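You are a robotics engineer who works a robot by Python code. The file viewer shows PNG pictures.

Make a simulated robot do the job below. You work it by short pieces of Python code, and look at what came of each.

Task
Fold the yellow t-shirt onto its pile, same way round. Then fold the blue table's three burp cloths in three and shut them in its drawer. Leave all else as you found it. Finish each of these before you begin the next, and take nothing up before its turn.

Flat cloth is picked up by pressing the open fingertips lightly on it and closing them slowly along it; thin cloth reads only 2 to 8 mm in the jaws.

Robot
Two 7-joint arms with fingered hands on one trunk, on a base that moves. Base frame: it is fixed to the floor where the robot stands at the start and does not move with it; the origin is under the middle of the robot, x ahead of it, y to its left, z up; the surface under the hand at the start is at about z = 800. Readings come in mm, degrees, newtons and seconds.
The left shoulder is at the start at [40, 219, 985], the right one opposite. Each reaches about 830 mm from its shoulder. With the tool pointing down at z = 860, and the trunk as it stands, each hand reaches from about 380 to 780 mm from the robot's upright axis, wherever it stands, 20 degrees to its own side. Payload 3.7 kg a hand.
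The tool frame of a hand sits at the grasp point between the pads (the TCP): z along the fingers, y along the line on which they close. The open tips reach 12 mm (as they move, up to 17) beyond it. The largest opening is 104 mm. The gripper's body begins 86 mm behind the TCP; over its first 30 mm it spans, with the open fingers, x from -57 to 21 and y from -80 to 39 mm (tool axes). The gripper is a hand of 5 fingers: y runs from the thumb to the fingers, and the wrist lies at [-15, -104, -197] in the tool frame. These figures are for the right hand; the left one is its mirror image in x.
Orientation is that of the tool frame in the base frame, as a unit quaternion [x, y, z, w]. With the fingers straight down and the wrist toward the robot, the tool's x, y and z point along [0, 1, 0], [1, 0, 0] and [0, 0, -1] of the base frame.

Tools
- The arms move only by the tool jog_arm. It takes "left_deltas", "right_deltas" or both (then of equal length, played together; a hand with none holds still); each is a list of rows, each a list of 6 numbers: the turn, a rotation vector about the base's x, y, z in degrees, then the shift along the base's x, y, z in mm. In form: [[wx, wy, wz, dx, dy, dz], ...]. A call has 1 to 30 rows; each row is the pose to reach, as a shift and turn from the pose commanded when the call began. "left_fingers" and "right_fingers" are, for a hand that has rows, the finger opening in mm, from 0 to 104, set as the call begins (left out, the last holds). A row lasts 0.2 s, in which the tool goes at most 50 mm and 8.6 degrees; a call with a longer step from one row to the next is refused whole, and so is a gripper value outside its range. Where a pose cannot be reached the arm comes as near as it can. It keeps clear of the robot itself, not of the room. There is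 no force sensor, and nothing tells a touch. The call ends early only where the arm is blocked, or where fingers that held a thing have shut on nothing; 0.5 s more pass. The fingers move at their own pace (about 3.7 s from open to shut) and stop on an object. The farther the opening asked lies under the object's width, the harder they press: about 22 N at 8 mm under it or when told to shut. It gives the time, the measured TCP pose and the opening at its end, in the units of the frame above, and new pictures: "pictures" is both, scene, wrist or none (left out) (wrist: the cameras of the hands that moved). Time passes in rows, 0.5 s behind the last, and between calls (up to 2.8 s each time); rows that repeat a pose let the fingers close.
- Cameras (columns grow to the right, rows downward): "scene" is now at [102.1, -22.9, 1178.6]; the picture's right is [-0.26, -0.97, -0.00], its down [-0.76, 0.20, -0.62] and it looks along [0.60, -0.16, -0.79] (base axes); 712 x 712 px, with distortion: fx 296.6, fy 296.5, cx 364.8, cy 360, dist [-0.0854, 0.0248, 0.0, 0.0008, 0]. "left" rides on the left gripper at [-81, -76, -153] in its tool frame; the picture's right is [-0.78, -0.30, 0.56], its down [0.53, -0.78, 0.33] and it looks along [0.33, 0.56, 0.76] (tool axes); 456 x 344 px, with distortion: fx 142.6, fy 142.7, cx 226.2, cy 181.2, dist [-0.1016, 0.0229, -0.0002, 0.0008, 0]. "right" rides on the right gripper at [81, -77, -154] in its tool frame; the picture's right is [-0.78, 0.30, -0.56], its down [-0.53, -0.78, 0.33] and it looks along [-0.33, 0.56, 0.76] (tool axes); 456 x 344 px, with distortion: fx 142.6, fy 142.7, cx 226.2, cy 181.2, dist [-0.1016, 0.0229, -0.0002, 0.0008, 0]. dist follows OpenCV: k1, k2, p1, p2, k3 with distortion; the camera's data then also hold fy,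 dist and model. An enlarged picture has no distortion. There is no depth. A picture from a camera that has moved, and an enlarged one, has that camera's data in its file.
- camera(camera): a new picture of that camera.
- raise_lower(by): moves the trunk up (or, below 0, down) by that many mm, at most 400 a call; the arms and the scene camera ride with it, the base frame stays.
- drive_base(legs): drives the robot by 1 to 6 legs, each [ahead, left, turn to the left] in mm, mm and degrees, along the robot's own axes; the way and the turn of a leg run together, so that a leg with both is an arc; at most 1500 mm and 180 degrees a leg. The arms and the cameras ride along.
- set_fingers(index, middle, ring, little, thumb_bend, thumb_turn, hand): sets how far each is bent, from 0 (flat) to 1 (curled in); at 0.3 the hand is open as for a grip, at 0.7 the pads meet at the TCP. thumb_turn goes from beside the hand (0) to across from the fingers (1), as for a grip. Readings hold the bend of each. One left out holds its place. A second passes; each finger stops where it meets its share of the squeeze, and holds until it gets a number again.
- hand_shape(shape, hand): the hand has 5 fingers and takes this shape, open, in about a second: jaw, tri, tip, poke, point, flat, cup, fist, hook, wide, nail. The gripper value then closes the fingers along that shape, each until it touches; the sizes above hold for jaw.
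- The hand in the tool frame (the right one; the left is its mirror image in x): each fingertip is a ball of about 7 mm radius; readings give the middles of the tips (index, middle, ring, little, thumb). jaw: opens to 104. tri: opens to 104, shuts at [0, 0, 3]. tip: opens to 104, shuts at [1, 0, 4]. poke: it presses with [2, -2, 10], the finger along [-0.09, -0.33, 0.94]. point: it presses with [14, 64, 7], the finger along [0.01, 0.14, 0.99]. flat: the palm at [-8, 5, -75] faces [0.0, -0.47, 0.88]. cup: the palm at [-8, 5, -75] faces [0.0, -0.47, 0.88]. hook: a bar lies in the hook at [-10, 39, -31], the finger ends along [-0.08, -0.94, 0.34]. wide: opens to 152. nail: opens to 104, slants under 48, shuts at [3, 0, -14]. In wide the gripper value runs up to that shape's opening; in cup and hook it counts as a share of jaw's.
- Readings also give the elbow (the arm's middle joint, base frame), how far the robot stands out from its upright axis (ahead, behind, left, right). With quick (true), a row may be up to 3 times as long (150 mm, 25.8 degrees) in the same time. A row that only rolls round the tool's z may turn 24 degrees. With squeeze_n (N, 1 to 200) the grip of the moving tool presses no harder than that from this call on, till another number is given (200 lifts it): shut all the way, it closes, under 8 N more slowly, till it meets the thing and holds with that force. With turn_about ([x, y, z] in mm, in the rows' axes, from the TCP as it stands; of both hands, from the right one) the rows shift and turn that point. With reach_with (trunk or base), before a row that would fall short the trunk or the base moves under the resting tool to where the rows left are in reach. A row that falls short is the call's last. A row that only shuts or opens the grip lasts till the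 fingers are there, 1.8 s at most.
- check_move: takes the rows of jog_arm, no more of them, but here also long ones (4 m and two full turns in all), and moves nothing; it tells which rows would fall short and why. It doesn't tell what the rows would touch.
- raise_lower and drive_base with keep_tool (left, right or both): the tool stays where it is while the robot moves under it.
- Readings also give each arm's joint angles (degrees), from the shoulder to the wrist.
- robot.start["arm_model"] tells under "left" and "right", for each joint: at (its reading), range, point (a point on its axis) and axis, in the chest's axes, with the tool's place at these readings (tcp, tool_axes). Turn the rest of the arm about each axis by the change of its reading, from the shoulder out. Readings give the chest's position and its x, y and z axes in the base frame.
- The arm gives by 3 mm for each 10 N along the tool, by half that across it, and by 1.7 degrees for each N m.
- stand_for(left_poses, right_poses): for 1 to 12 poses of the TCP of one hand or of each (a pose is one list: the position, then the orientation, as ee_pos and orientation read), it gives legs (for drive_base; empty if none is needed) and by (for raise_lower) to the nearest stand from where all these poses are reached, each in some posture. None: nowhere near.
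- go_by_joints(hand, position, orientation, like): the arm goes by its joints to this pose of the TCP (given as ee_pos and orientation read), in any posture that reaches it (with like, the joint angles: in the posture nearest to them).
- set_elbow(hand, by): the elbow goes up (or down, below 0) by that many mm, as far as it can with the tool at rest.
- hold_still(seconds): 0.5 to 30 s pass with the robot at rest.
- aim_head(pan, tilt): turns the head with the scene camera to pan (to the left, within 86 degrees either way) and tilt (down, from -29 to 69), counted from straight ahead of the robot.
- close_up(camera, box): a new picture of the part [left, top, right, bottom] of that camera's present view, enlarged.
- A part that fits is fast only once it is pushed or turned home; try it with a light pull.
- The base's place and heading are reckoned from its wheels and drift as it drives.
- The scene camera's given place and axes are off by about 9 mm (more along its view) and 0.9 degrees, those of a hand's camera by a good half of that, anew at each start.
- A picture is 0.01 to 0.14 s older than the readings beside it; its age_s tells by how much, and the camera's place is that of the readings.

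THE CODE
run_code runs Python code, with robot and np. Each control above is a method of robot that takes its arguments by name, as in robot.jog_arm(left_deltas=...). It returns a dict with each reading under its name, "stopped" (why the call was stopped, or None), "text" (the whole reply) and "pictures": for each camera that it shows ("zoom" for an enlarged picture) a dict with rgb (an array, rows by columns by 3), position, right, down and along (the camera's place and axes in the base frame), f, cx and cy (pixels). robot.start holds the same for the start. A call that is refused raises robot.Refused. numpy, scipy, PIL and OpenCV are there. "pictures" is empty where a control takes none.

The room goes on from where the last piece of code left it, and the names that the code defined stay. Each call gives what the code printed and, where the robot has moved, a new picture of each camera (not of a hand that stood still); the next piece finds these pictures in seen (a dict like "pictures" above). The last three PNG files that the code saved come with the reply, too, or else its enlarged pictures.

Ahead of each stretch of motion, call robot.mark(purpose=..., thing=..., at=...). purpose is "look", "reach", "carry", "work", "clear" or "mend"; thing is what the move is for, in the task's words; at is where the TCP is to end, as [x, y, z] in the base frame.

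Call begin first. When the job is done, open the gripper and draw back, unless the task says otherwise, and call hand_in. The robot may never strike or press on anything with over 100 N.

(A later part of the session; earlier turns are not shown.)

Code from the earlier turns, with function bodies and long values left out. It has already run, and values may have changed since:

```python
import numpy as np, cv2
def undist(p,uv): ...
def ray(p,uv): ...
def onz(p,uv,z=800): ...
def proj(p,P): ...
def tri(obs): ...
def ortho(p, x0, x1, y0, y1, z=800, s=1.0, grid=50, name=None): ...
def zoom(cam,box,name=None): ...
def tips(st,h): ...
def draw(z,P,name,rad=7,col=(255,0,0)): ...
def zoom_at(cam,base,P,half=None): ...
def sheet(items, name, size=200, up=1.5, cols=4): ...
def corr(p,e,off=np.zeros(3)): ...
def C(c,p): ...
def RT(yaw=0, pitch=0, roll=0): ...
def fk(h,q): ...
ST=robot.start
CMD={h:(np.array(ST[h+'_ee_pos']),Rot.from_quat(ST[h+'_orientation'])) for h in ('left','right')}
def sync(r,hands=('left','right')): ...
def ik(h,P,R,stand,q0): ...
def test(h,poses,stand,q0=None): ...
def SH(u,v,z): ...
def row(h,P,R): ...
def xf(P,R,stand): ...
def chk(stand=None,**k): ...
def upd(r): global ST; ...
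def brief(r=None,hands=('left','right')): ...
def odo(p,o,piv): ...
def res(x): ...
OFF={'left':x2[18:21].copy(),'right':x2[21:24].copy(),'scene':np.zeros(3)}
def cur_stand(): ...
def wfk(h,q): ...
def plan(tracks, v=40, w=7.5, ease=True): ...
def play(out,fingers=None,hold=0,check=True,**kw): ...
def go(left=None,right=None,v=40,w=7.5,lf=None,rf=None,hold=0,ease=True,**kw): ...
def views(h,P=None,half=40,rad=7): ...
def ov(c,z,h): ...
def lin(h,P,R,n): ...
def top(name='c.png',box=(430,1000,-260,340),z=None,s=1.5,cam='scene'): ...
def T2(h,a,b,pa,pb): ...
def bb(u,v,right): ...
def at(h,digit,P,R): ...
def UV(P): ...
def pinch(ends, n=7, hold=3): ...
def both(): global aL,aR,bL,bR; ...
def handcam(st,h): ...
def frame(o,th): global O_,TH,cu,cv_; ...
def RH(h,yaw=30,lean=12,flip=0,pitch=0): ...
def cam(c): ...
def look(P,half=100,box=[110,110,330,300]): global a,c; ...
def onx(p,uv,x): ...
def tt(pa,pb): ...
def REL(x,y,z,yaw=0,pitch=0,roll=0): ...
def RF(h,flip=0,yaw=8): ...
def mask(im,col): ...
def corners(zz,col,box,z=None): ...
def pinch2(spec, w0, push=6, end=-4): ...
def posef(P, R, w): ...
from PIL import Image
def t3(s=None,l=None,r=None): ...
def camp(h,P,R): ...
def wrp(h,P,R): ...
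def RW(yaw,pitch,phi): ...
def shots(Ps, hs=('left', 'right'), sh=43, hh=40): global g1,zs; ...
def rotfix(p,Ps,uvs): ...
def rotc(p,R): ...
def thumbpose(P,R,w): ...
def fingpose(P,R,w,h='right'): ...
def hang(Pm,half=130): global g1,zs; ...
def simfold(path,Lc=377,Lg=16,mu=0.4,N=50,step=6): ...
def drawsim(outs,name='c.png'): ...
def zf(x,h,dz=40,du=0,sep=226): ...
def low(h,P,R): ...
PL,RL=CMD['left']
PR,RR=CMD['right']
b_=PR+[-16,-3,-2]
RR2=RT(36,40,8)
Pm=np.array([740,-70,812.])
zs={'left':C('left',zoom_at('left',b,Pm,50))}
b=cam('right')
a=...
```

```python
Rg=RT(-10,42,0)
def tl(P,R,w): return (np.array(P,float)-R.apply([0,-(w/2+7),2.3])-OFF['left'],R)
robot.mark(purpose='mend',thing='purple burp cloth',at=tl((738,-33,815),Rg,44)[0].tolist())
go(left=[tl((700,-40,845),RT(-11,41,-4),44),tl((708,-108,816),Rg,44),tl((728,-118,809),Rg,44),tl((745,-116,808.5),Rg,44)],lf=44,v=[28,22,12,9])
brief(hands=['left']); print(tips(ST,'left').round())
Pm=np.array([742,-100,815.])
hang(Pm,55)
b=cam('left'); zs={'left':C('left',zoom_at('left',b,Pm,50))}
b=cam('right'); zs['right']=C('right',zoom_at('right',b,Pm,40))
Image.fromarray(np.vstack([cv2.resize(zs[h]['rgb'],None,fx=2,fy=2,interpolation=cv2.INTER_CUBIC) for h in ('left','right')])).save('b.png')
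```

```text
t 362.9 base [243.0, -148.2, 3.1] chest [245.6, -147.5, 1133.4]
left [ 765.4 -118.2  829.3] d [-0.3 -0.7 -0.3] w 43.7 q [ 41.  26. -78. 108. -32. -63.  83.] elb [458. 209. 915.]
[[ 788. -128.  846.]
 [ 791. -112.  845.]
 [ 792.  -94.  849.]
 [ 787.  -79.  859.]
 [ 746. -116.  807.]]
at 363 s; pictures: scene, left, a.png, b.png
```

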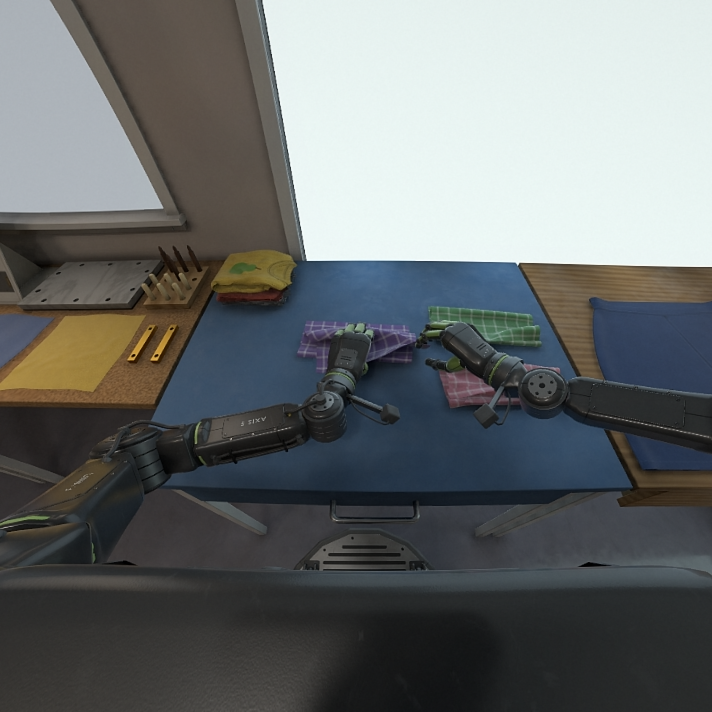

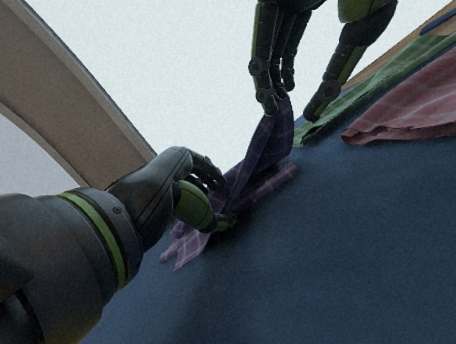

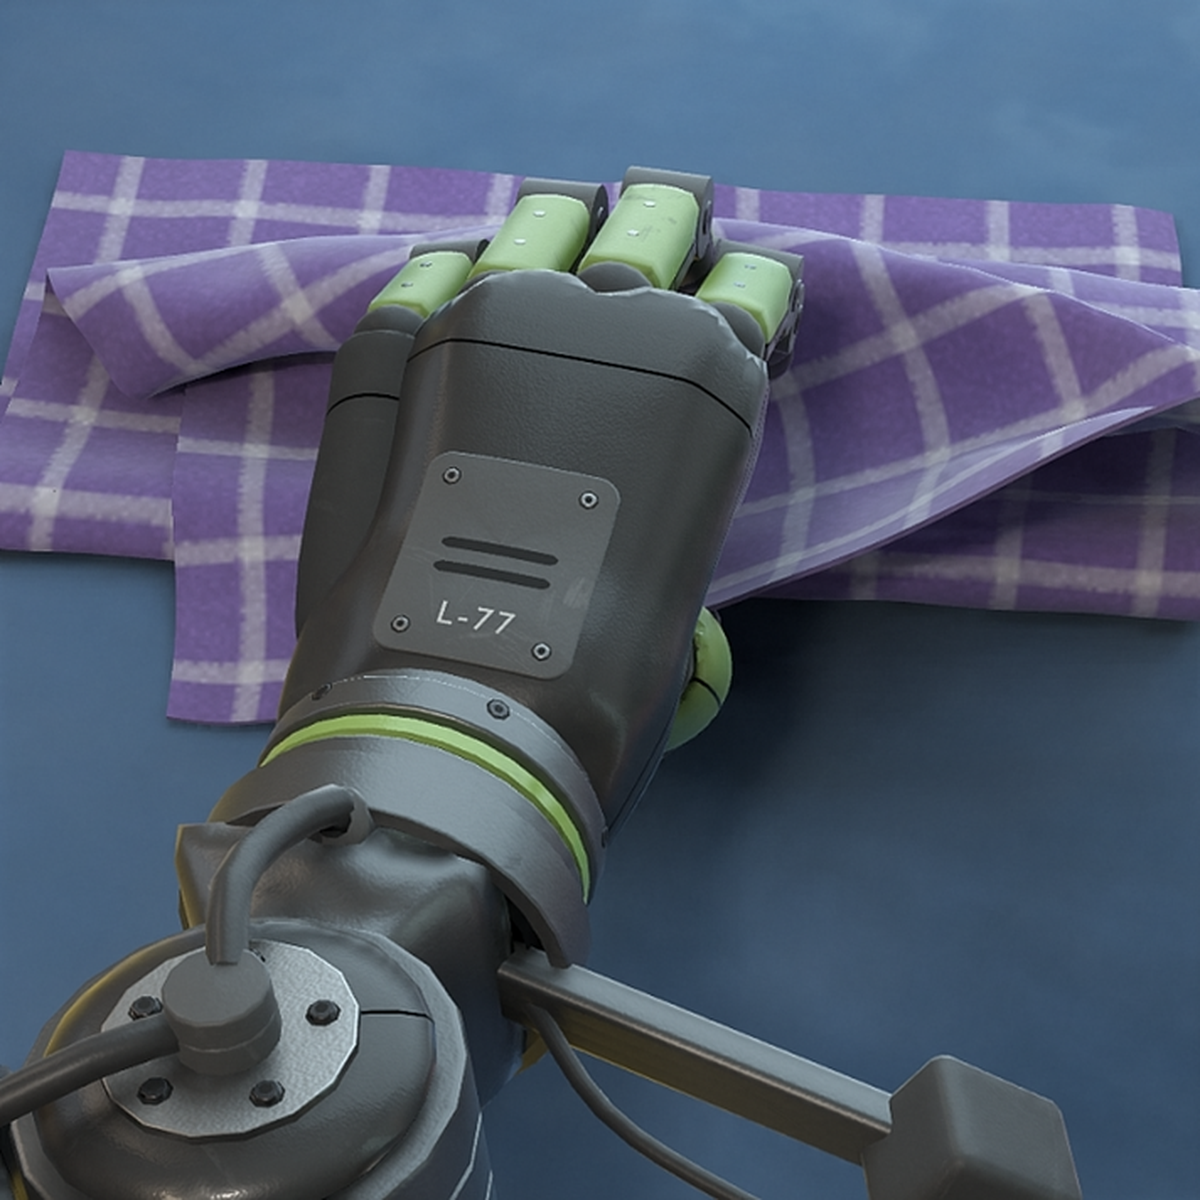

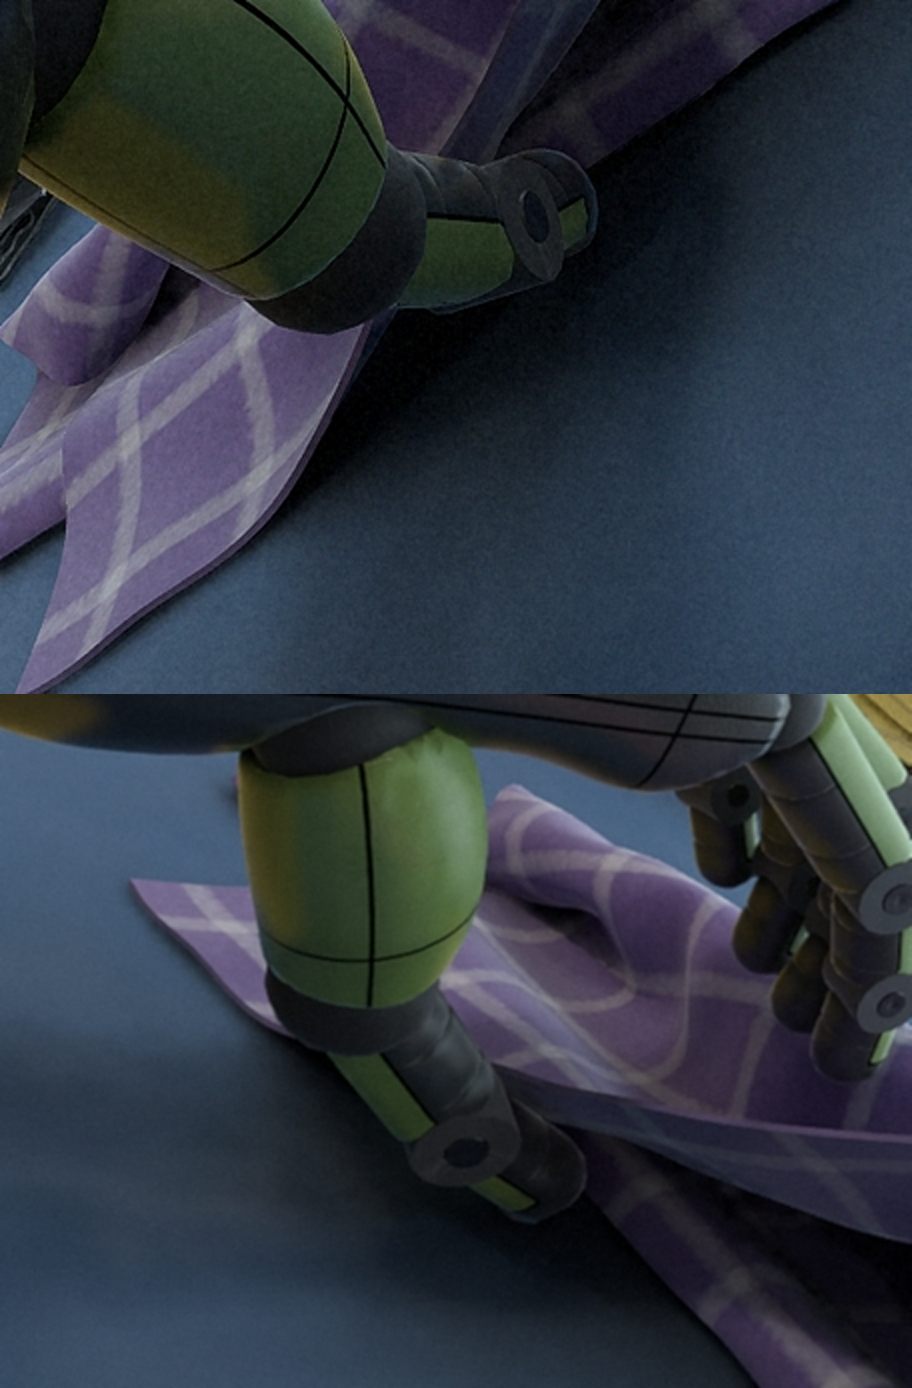

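```python
go(left=[tl((744,-88,810),Rg,44),tl((743,-58,813),Rg,44),tl((743,-36,816),Rg,44)],v=12)
brief(hands=['left']); print(tips(ST,'left').round())
Pm=np.array([742,-40,820.])
hang(Pm,55)
b=cam('left'); zs={'left':C('left',zoom_at('left',b,Pm,50))}
b=cam('right'); zs['right']=C('right',zoom_at('right',b,Pm,40))
Image.fromarray(np.vstack([cv2.resize(zs[h]['rgb'],None,fx=2,fy=2,interpolation=cv2.INTER_CUBIC) for h in ('left','right')])).save('b.png')
```

```text
t 365.0 base [243.0, -148.2, 3.1] chest [245.0, -147.1, 1132.6]
left [762.9 -37.4 836.8] d [-0.8  0.1 -0.3] w 43.7 q [ 41.  41. -76. 114. -30. -57.  87.] elb [429. 276. 945.]
[[786. -48. 854.]
 [788. -31. 853.]
 [789. -13. 857.]
 [785.   2. 867.]
 [743. -35. 814.]]
at 365 s; pictures: scene, left, a.png, b.png
```

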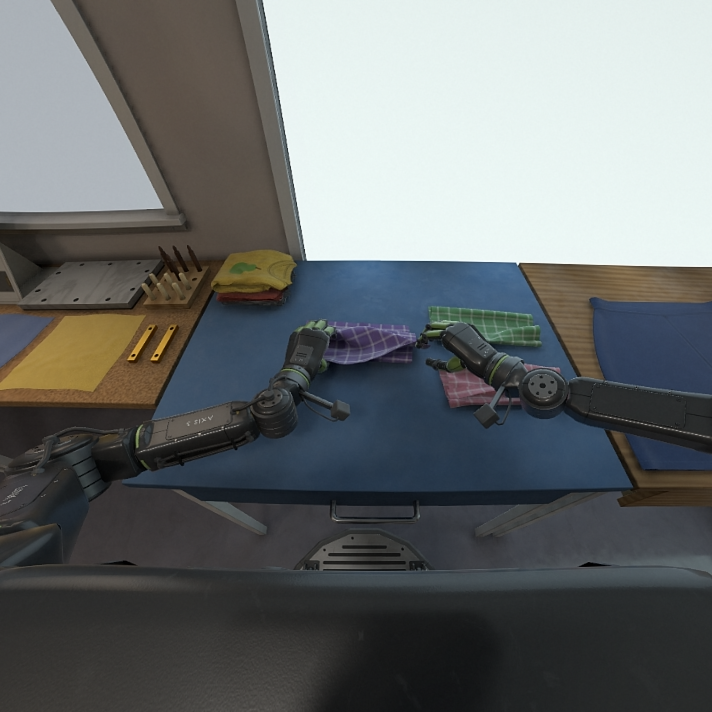

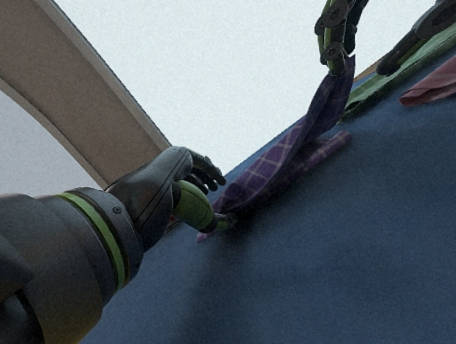

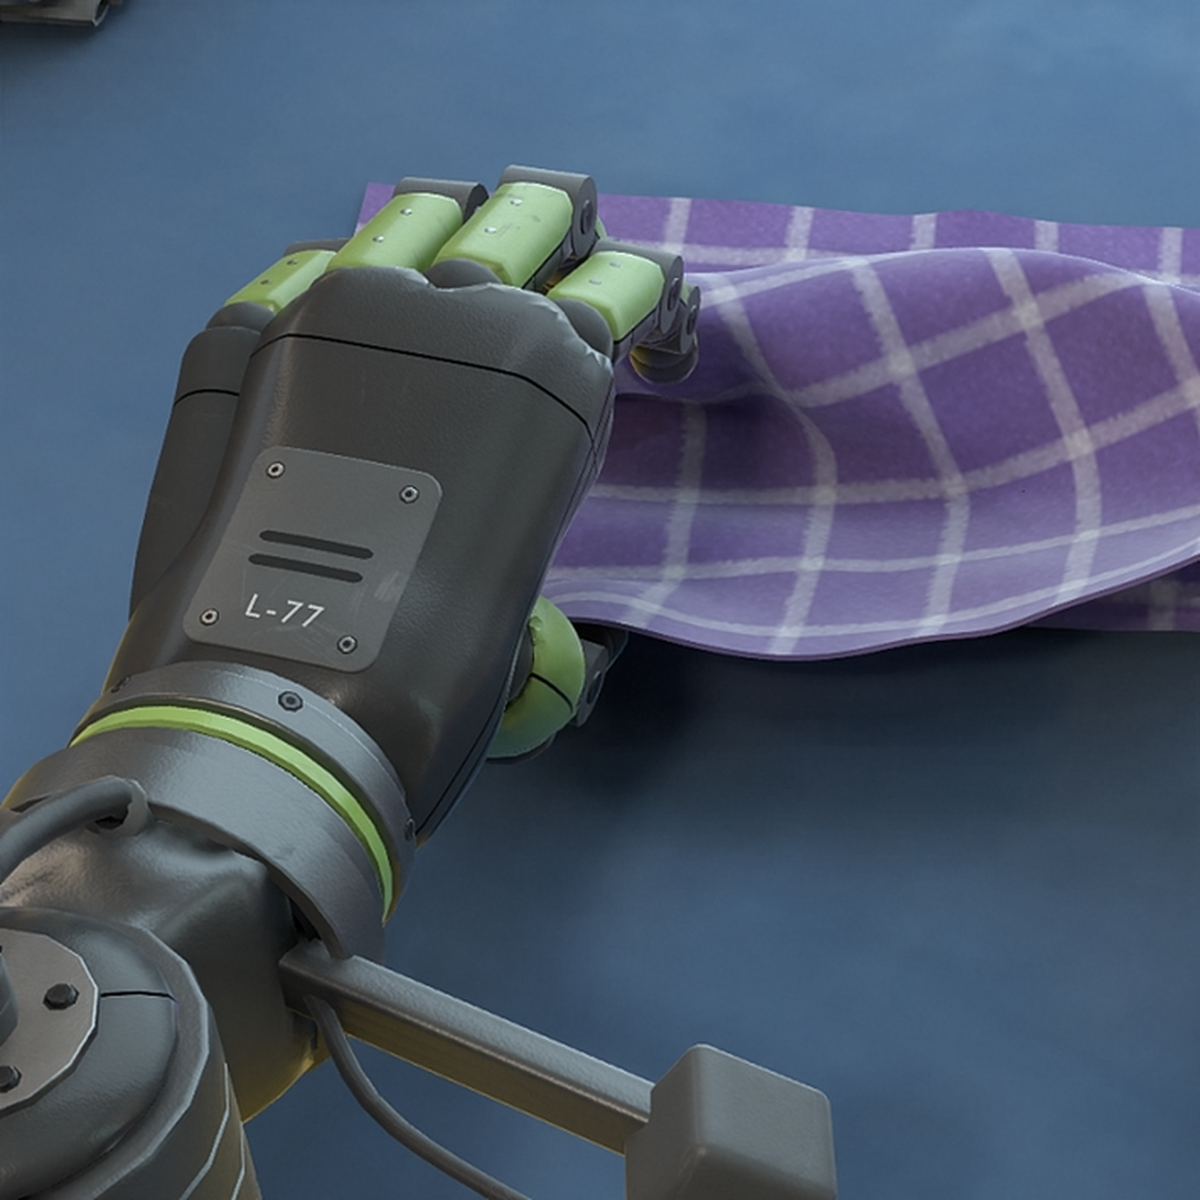

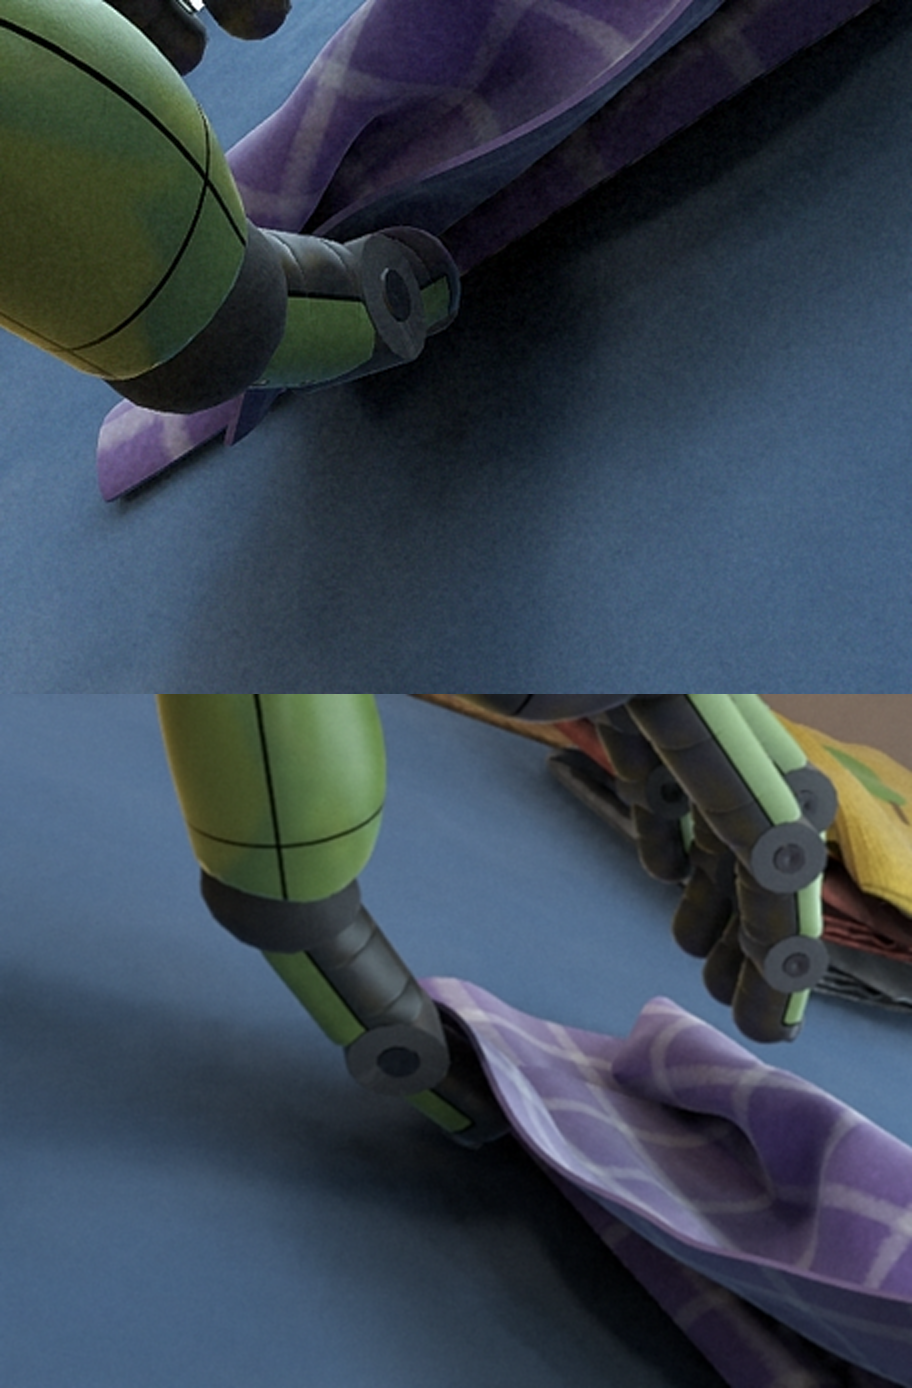

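```python
P0=CMD['left'][0]
play({'left':lin('left',P0+[-6,2,2],Rg,8)},{'left':0},hold=3)
print(ST['left_fingertips'])
go(left=[(P0+[5,22,30],RT(-10,38,-8))],v=14)
brief(hands=['left']); print(ST['left_fingertips'])
Pm=np.array([775,-30,850.])
hang(np.array([790,-120,840.]),90)
b=cam('left'); zs={'left':C('left',zoom_at('left',b,Pm,50))}
b=cam('right'); zs['right']=C('right',zoom_at('right',b,Pm,40))
Image.fromarray(np.vstack([cv2.resize(zs[h]['rgb'],None,fx=2,fy=2,interpolation=cv2.INTER_CUBIC) for h in ('left','right')])).save('b.png')
```

```text
[[-5.3, 3.5, 3.6], [11.2, 3.1, 5.3], [28.0, 1.0, 0.1], [42.2, 1.3, -13.3], [-0.2, -7.0, 3.3]]
t 370.5 base [243.0, -148.2, 3.1] chest [245.1, -146.8, 1132.6]
left [768.6 -16.3 866.9] d [-0.1 -0.8 -0.2] w 0.0 q [ 46.  49. -73. 117. -16. -46.  87.] elb [423. 310. 982.]
[[-5.3, 3.5, 3.6], [11.2, 3.1, 5.3], [28.0, 1.0, 0.1], [42.2, 1.3, -13.3], [-0.2, -7.0, 3.3]]
at 371 s; pictures: scene, left, a.png, b.png
```

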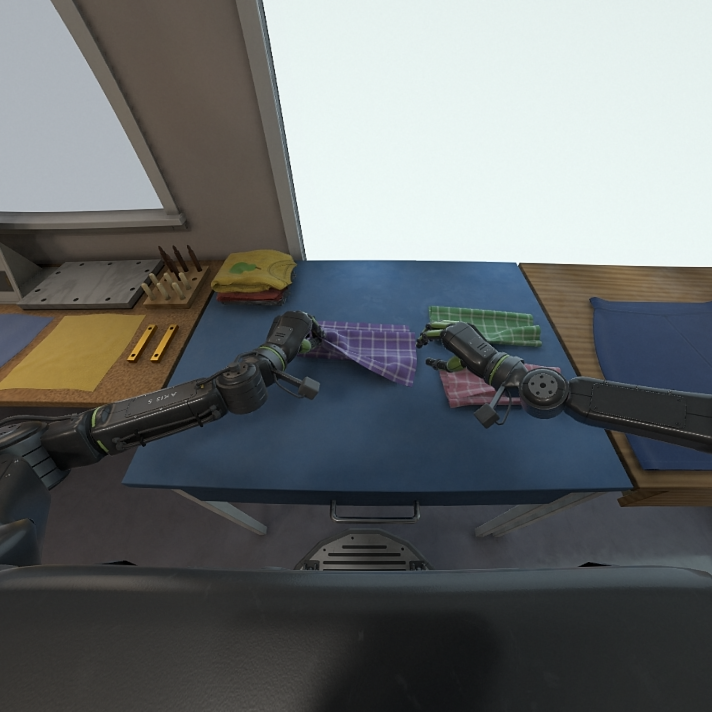

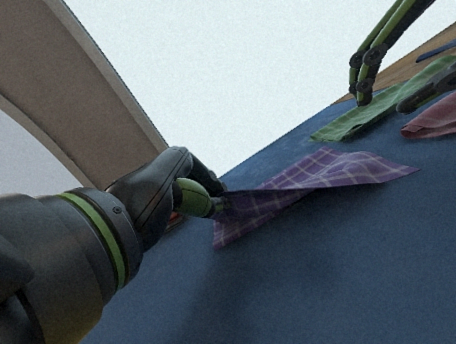

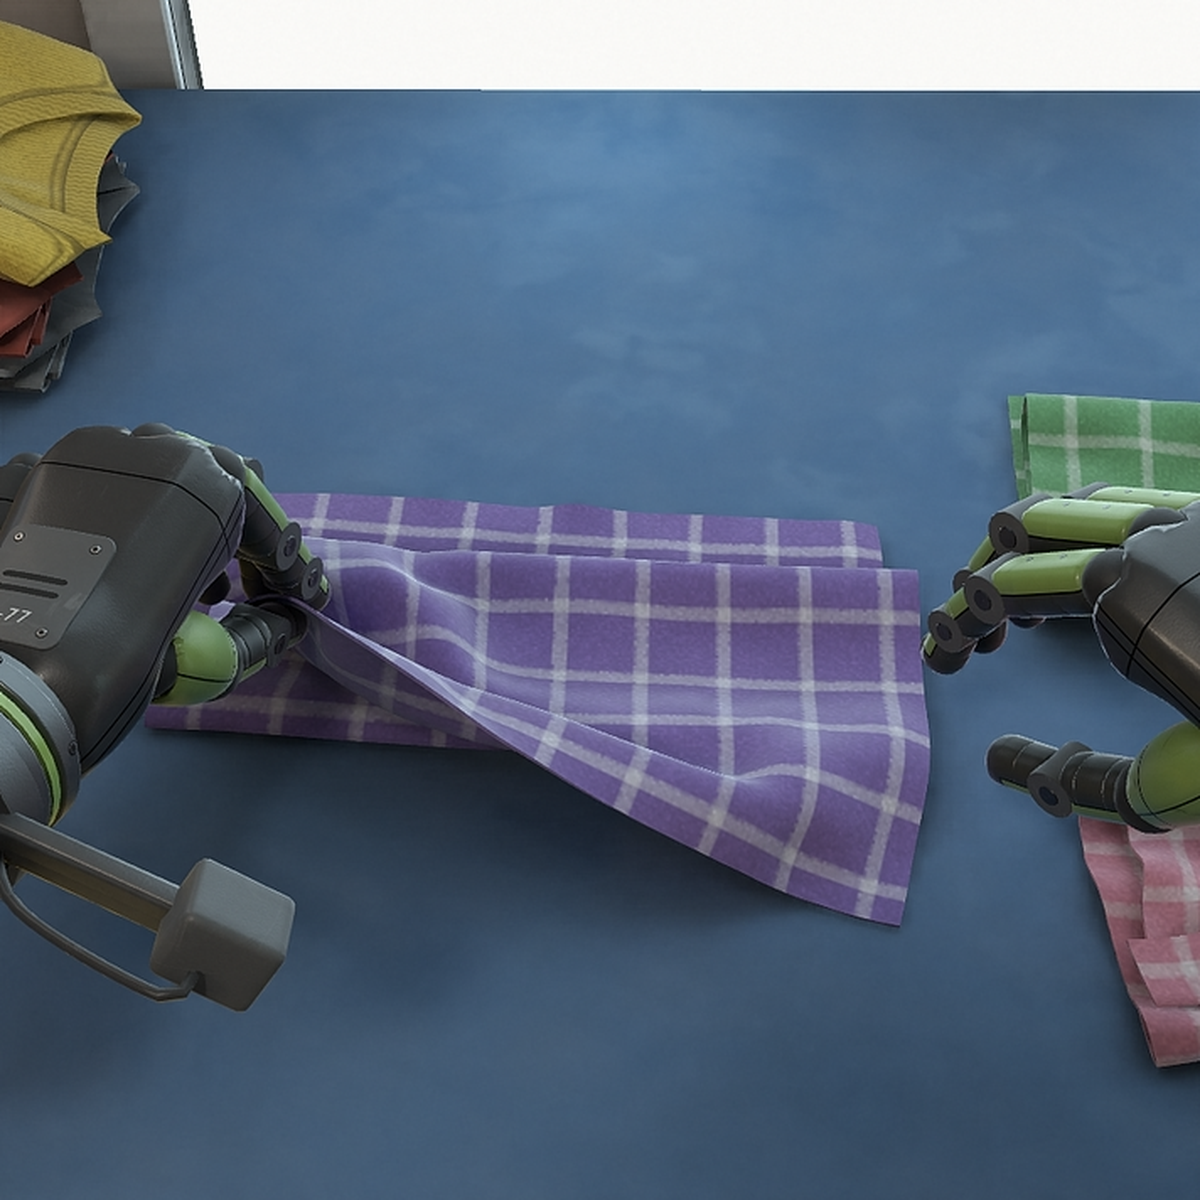

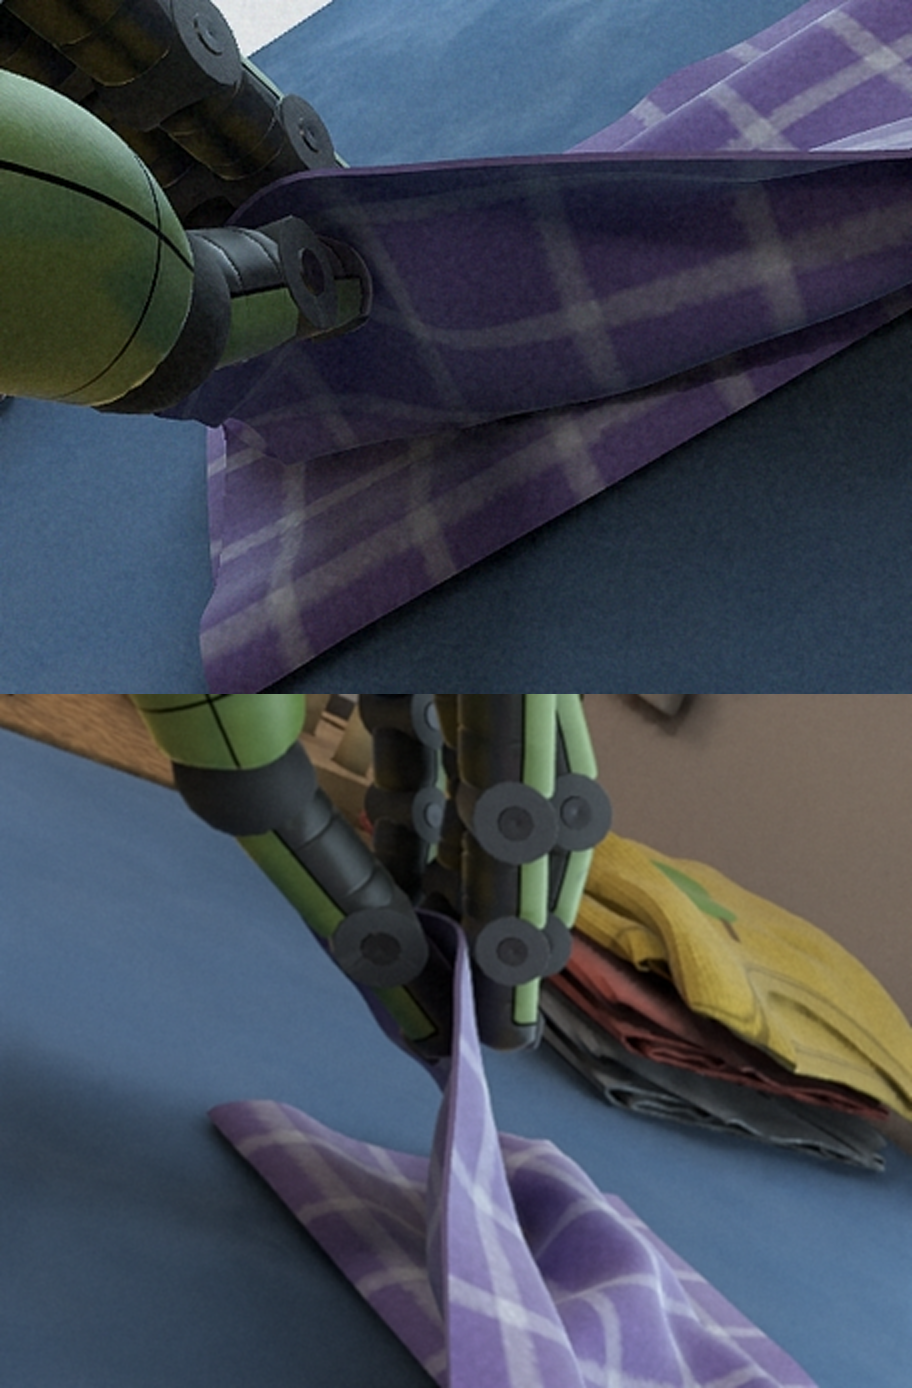

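```python
Pm=np.array([715,-170,812.])
hang(Pm,55)
b=cam('left'); zs={'left':C('left',zoom_at('left',b,Pm,70))}
b=cam('right'); zs['right']=C('right',zoom_at('right',b,Pm,62))
Image.fromarray(np.vstack([cv2.resize(zs[h]['rgb'],None,fx=2,fy=2,interpolation=cv2.INTER_CUBIC) for h in ('left','right')])).save('b.png')
```

```text
at 371 s; pictures: a.png, b.png
```

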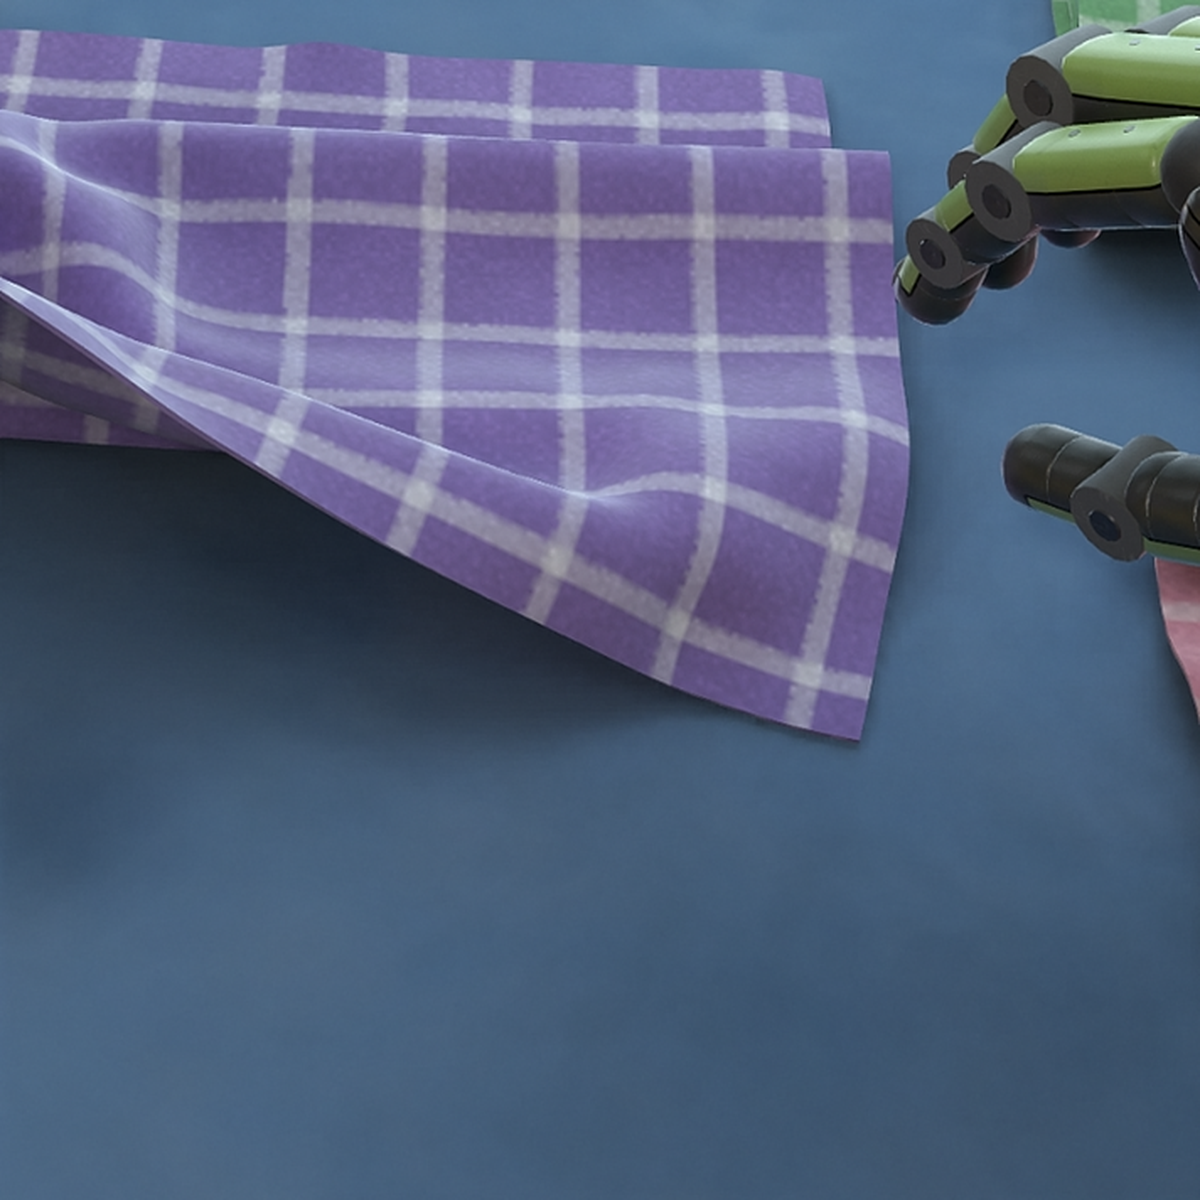

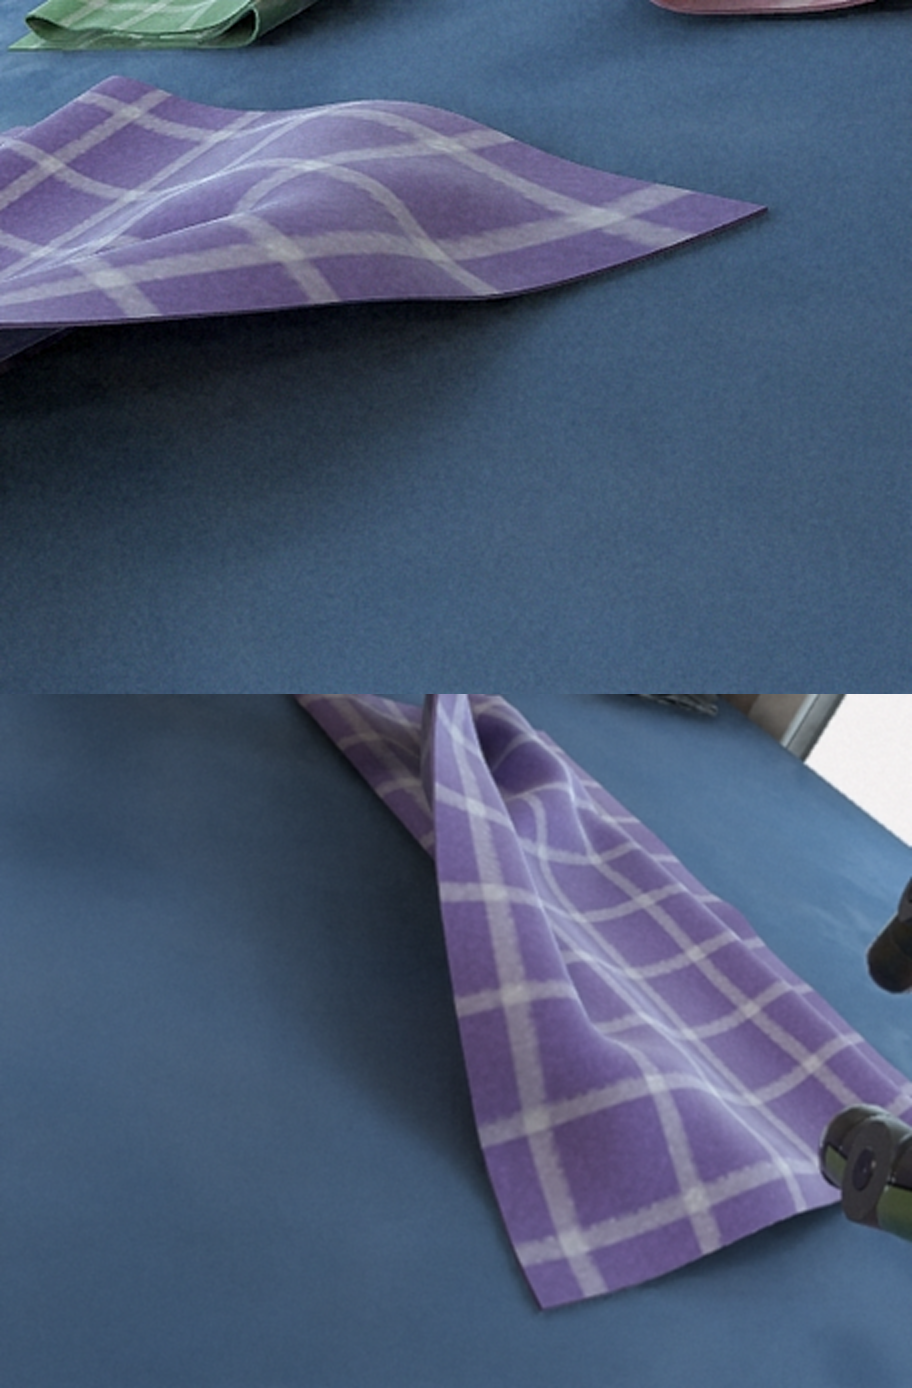

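```python
for n,a in dict(B=dict(s=(860,740),l=(767,208),r=(541,1309)),e1=dict(s=(798,727),l=(678,241),r=(519,1258)),e2=dict(s=(661,681),l=(488,295),r=(483,1138)),e3=dict(s=(537,620),l=(328,302),r=(457,1007)),e4=dict(s=(398,551),l=(147,316),r=(440,892)),e5=dict(s=(266,472),r=(437,790))).items(): print(n,*t3(**a))
def tr_(P,R,w): return (np.array(P,float)-R.apply([0,-(w/2+7),2.3])-OFF['right'],R)
Rg2=RT(14,40,0)
Wr=[tr_((675,-200,845),RT(26,40,4),44),tr_((682,-135,818),Rg2,44),tr_((715,-128,809),Rg2,44)]
test('right',Wr+[tr_((706,-205,815),Rg2,44)],cur_stand()); print(camp('right',*Wr[-1]),camp('left',CMD['left'][0],RT(-24,38,-8)))
chk(right=Wr,left=[(CMD['left'][0],RT(y,38,-8)) for y in (-16,-22,-24)])
```

```text
B [ 700.1 -225.5  795.6] [3.0, 2.4, 0.5]
e1 [ 702.8 -213.5  795.7] [3.3, 2.6, 0.7]
e2 [ 709.3 -185.9  800.6] [3.4, 2.3, 1.2]
e3 [ 711.6 -160.   816. ] [3.2, 2.2, 1.1]
e4 [ 717.8 -132.7  828.7] [3.2, 2.3, 1.1]
e5 [ 725.1 -107.3  841.2] [2.4, 2.4]
right [ 693.7 -196.1  865.4] [ 55.  53. -95. 130. 151.  54. -83.] err 0.0 elbow [ 477. -595. 1014.]
right [ 702.1 -135.   838.4] [  25.   26.  -67.  120.  144.   68. -110.] err 0.0 elbow [ 432. -479.  871.]
right [ 735.1 -128.   829.4] [  24.   23.  -62.  113.  145.   62. -112.] err 0.0 elbow [ 434. -463.  865.]
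right [ 726.1 -205.   835.4] [  27.   40.  -66.  122.  148.   61. -103.] err 0.0 elbow [ 429. -545.  911.]
[562.2 -87.6 897.9] [597.3  -3.5 948.8]
every row is in reach
left fingertips at the last pose, as now bent (base frame): [[770.0, -23.0, 867.0], [779.0, -9.0, 864.0], [782.0, 9.0, 864.0], [784.0, 25.0, 874.0], [766.0, -15.0, 860.0]]
right fingertips at the last pose, as now bent (base frame): [[750.0, -119.0, 839.0], [755.0, -136.0, 839.0], [757.0, -152.0, 843.0], [753.0, -168.0, 853.0], [722.0, -132.0, 814.0]]
at 371 s; pictures: scene
```

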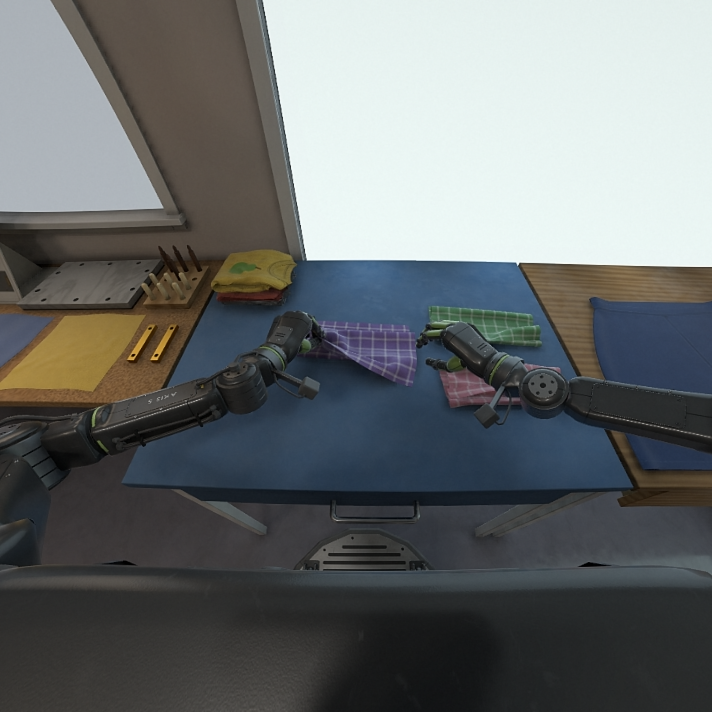

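```python
Wr=[tr_((672,-215,850),RT(26,40,4),44),tr_((678,-158,820),Rg2,44),tr_((700,-153,810),Rg2,44),tr_((719,-153,809),Rg2,44)]
robot.mark(purpose='mend',thing='purple burp cloth',at=Wr[-1][0].tolist())
PL=CMD['left'][0]
go(right=Wr,left=[(PL,RT(y,38,-8)) for y in (-15,-20,-20,-20)],rf=44,v=[26,22,12,9])
brief(); print(tips(ST,'right').round())
Pm=np.array([715,-170,815.])
b=cam('left'); zs={'left':C('left',zoom_at('left',b,Pm,70))}
b=cam('right'); zs['right']=C('right',zoom_at('right',b,Pm,55))
Image.fromarray(np.vstack([cv2.resize(zs[h]['rgb'],None,fx=2,fy=2,interpolation=cv2.INTER_CUBIC) for h in ('left','right')])).save('b.png')
```

```text
t 374.0 base [243.0, -148.2, 3.1] chest [245.4, -145.7, 1133.3]
left [768.4 -15.6 867.5] d [-0.3 -0.1  0.4] w 0.0 q [ 49.  53. -75. 114. -12. -30.  85.] elb [ 418.  324. 1001.]
right [ 739.7 -154.2  829.5] d [ 0.6 -1.2  0.1] w 40.5 q [  59.   32. -102.  116.  154.   77.  -80.] elb [ 541. -503.  989.]
[[ 762. -141.  845.]
 [ 766. -159.  845.]
 [ 768. -175.  849.]
 [ 765. -191.  859.]
 [ 719. -159.  808.]]
at 374 s; pictures: scene, right, left, b.png
```

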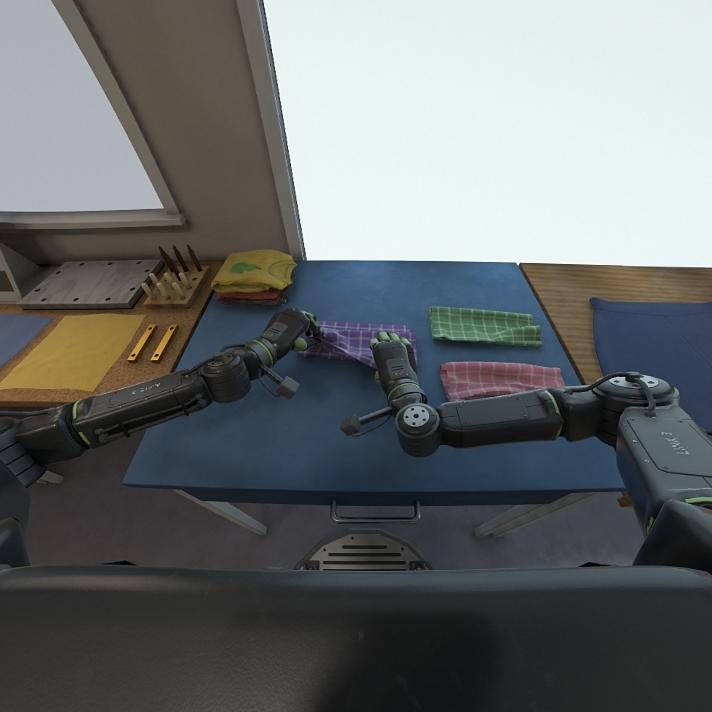

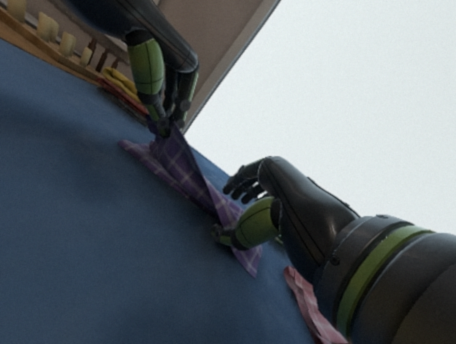

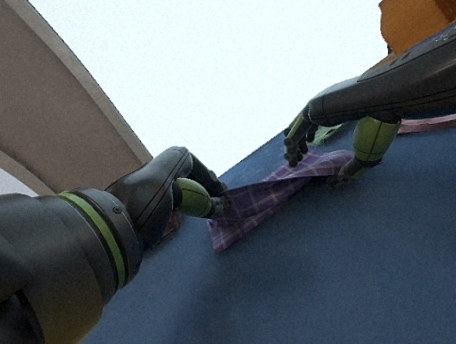

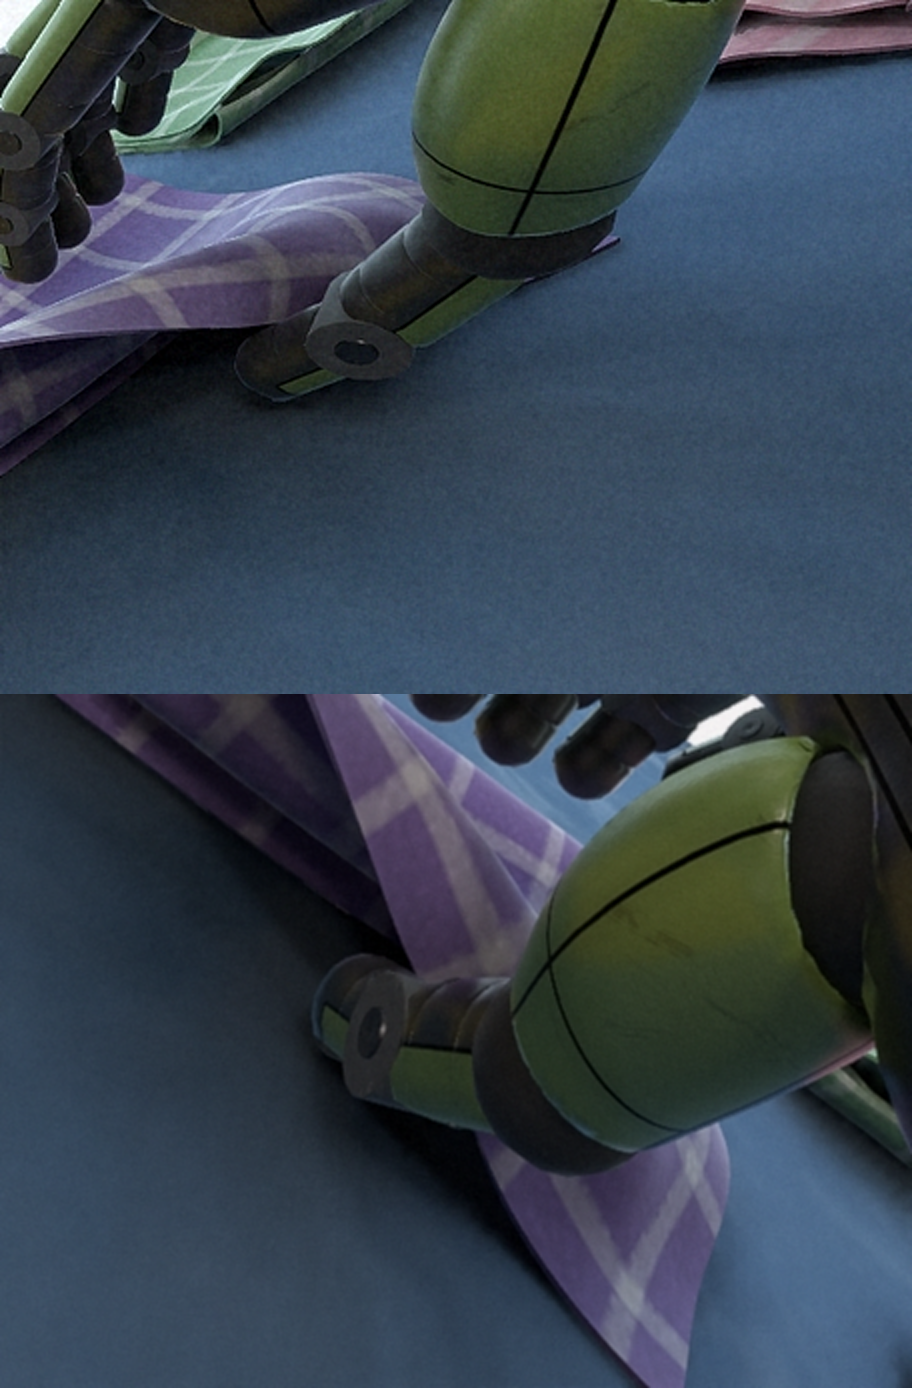

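```python
go(right=[tr_((730,-152,809),Rg2,44),tr_((729,-175,810.5),Rg2,44),tr_((724,-202,814),Rg2,44)],v=10)
brief(hands=['right']); print(tips(ST,'right').round())
Pm=np.array([715,-205,815.])
b=cam('left'); zs={'left':C('left',zoom_at('left',b,Pm,50))}
b=cam('right'); zs['right']=C('right',zoom_at('right',b,Pm,55))
Image.fromarray(np.vstack([cv2.resize(zs[h]['rgb'],None,fx=2,fy=2,interpolation=cv2.INTER_CUBIC) for h in ('left','right')])).save('b.png')
```

```text
t 375.9 base [243.0, -148.2, 3.1] chest [245.2, -146.2, 1133.3]
right [ 743.4 -203.3  834.9] d [-0.7 -1.3  0.5] w 40.5 q [  60.   42. -102.  120.  152.   72.  -78.] elb [ 520. -548. 1005.]
[[ 766. -191.  850.]
 [ 769. -208.  851.]
 [ 772. -224.  854.]
 [ 769. -240.  864.]
 [ 723. -208.  814.]]
at 376 s; pictures: scene, right, b.png
```

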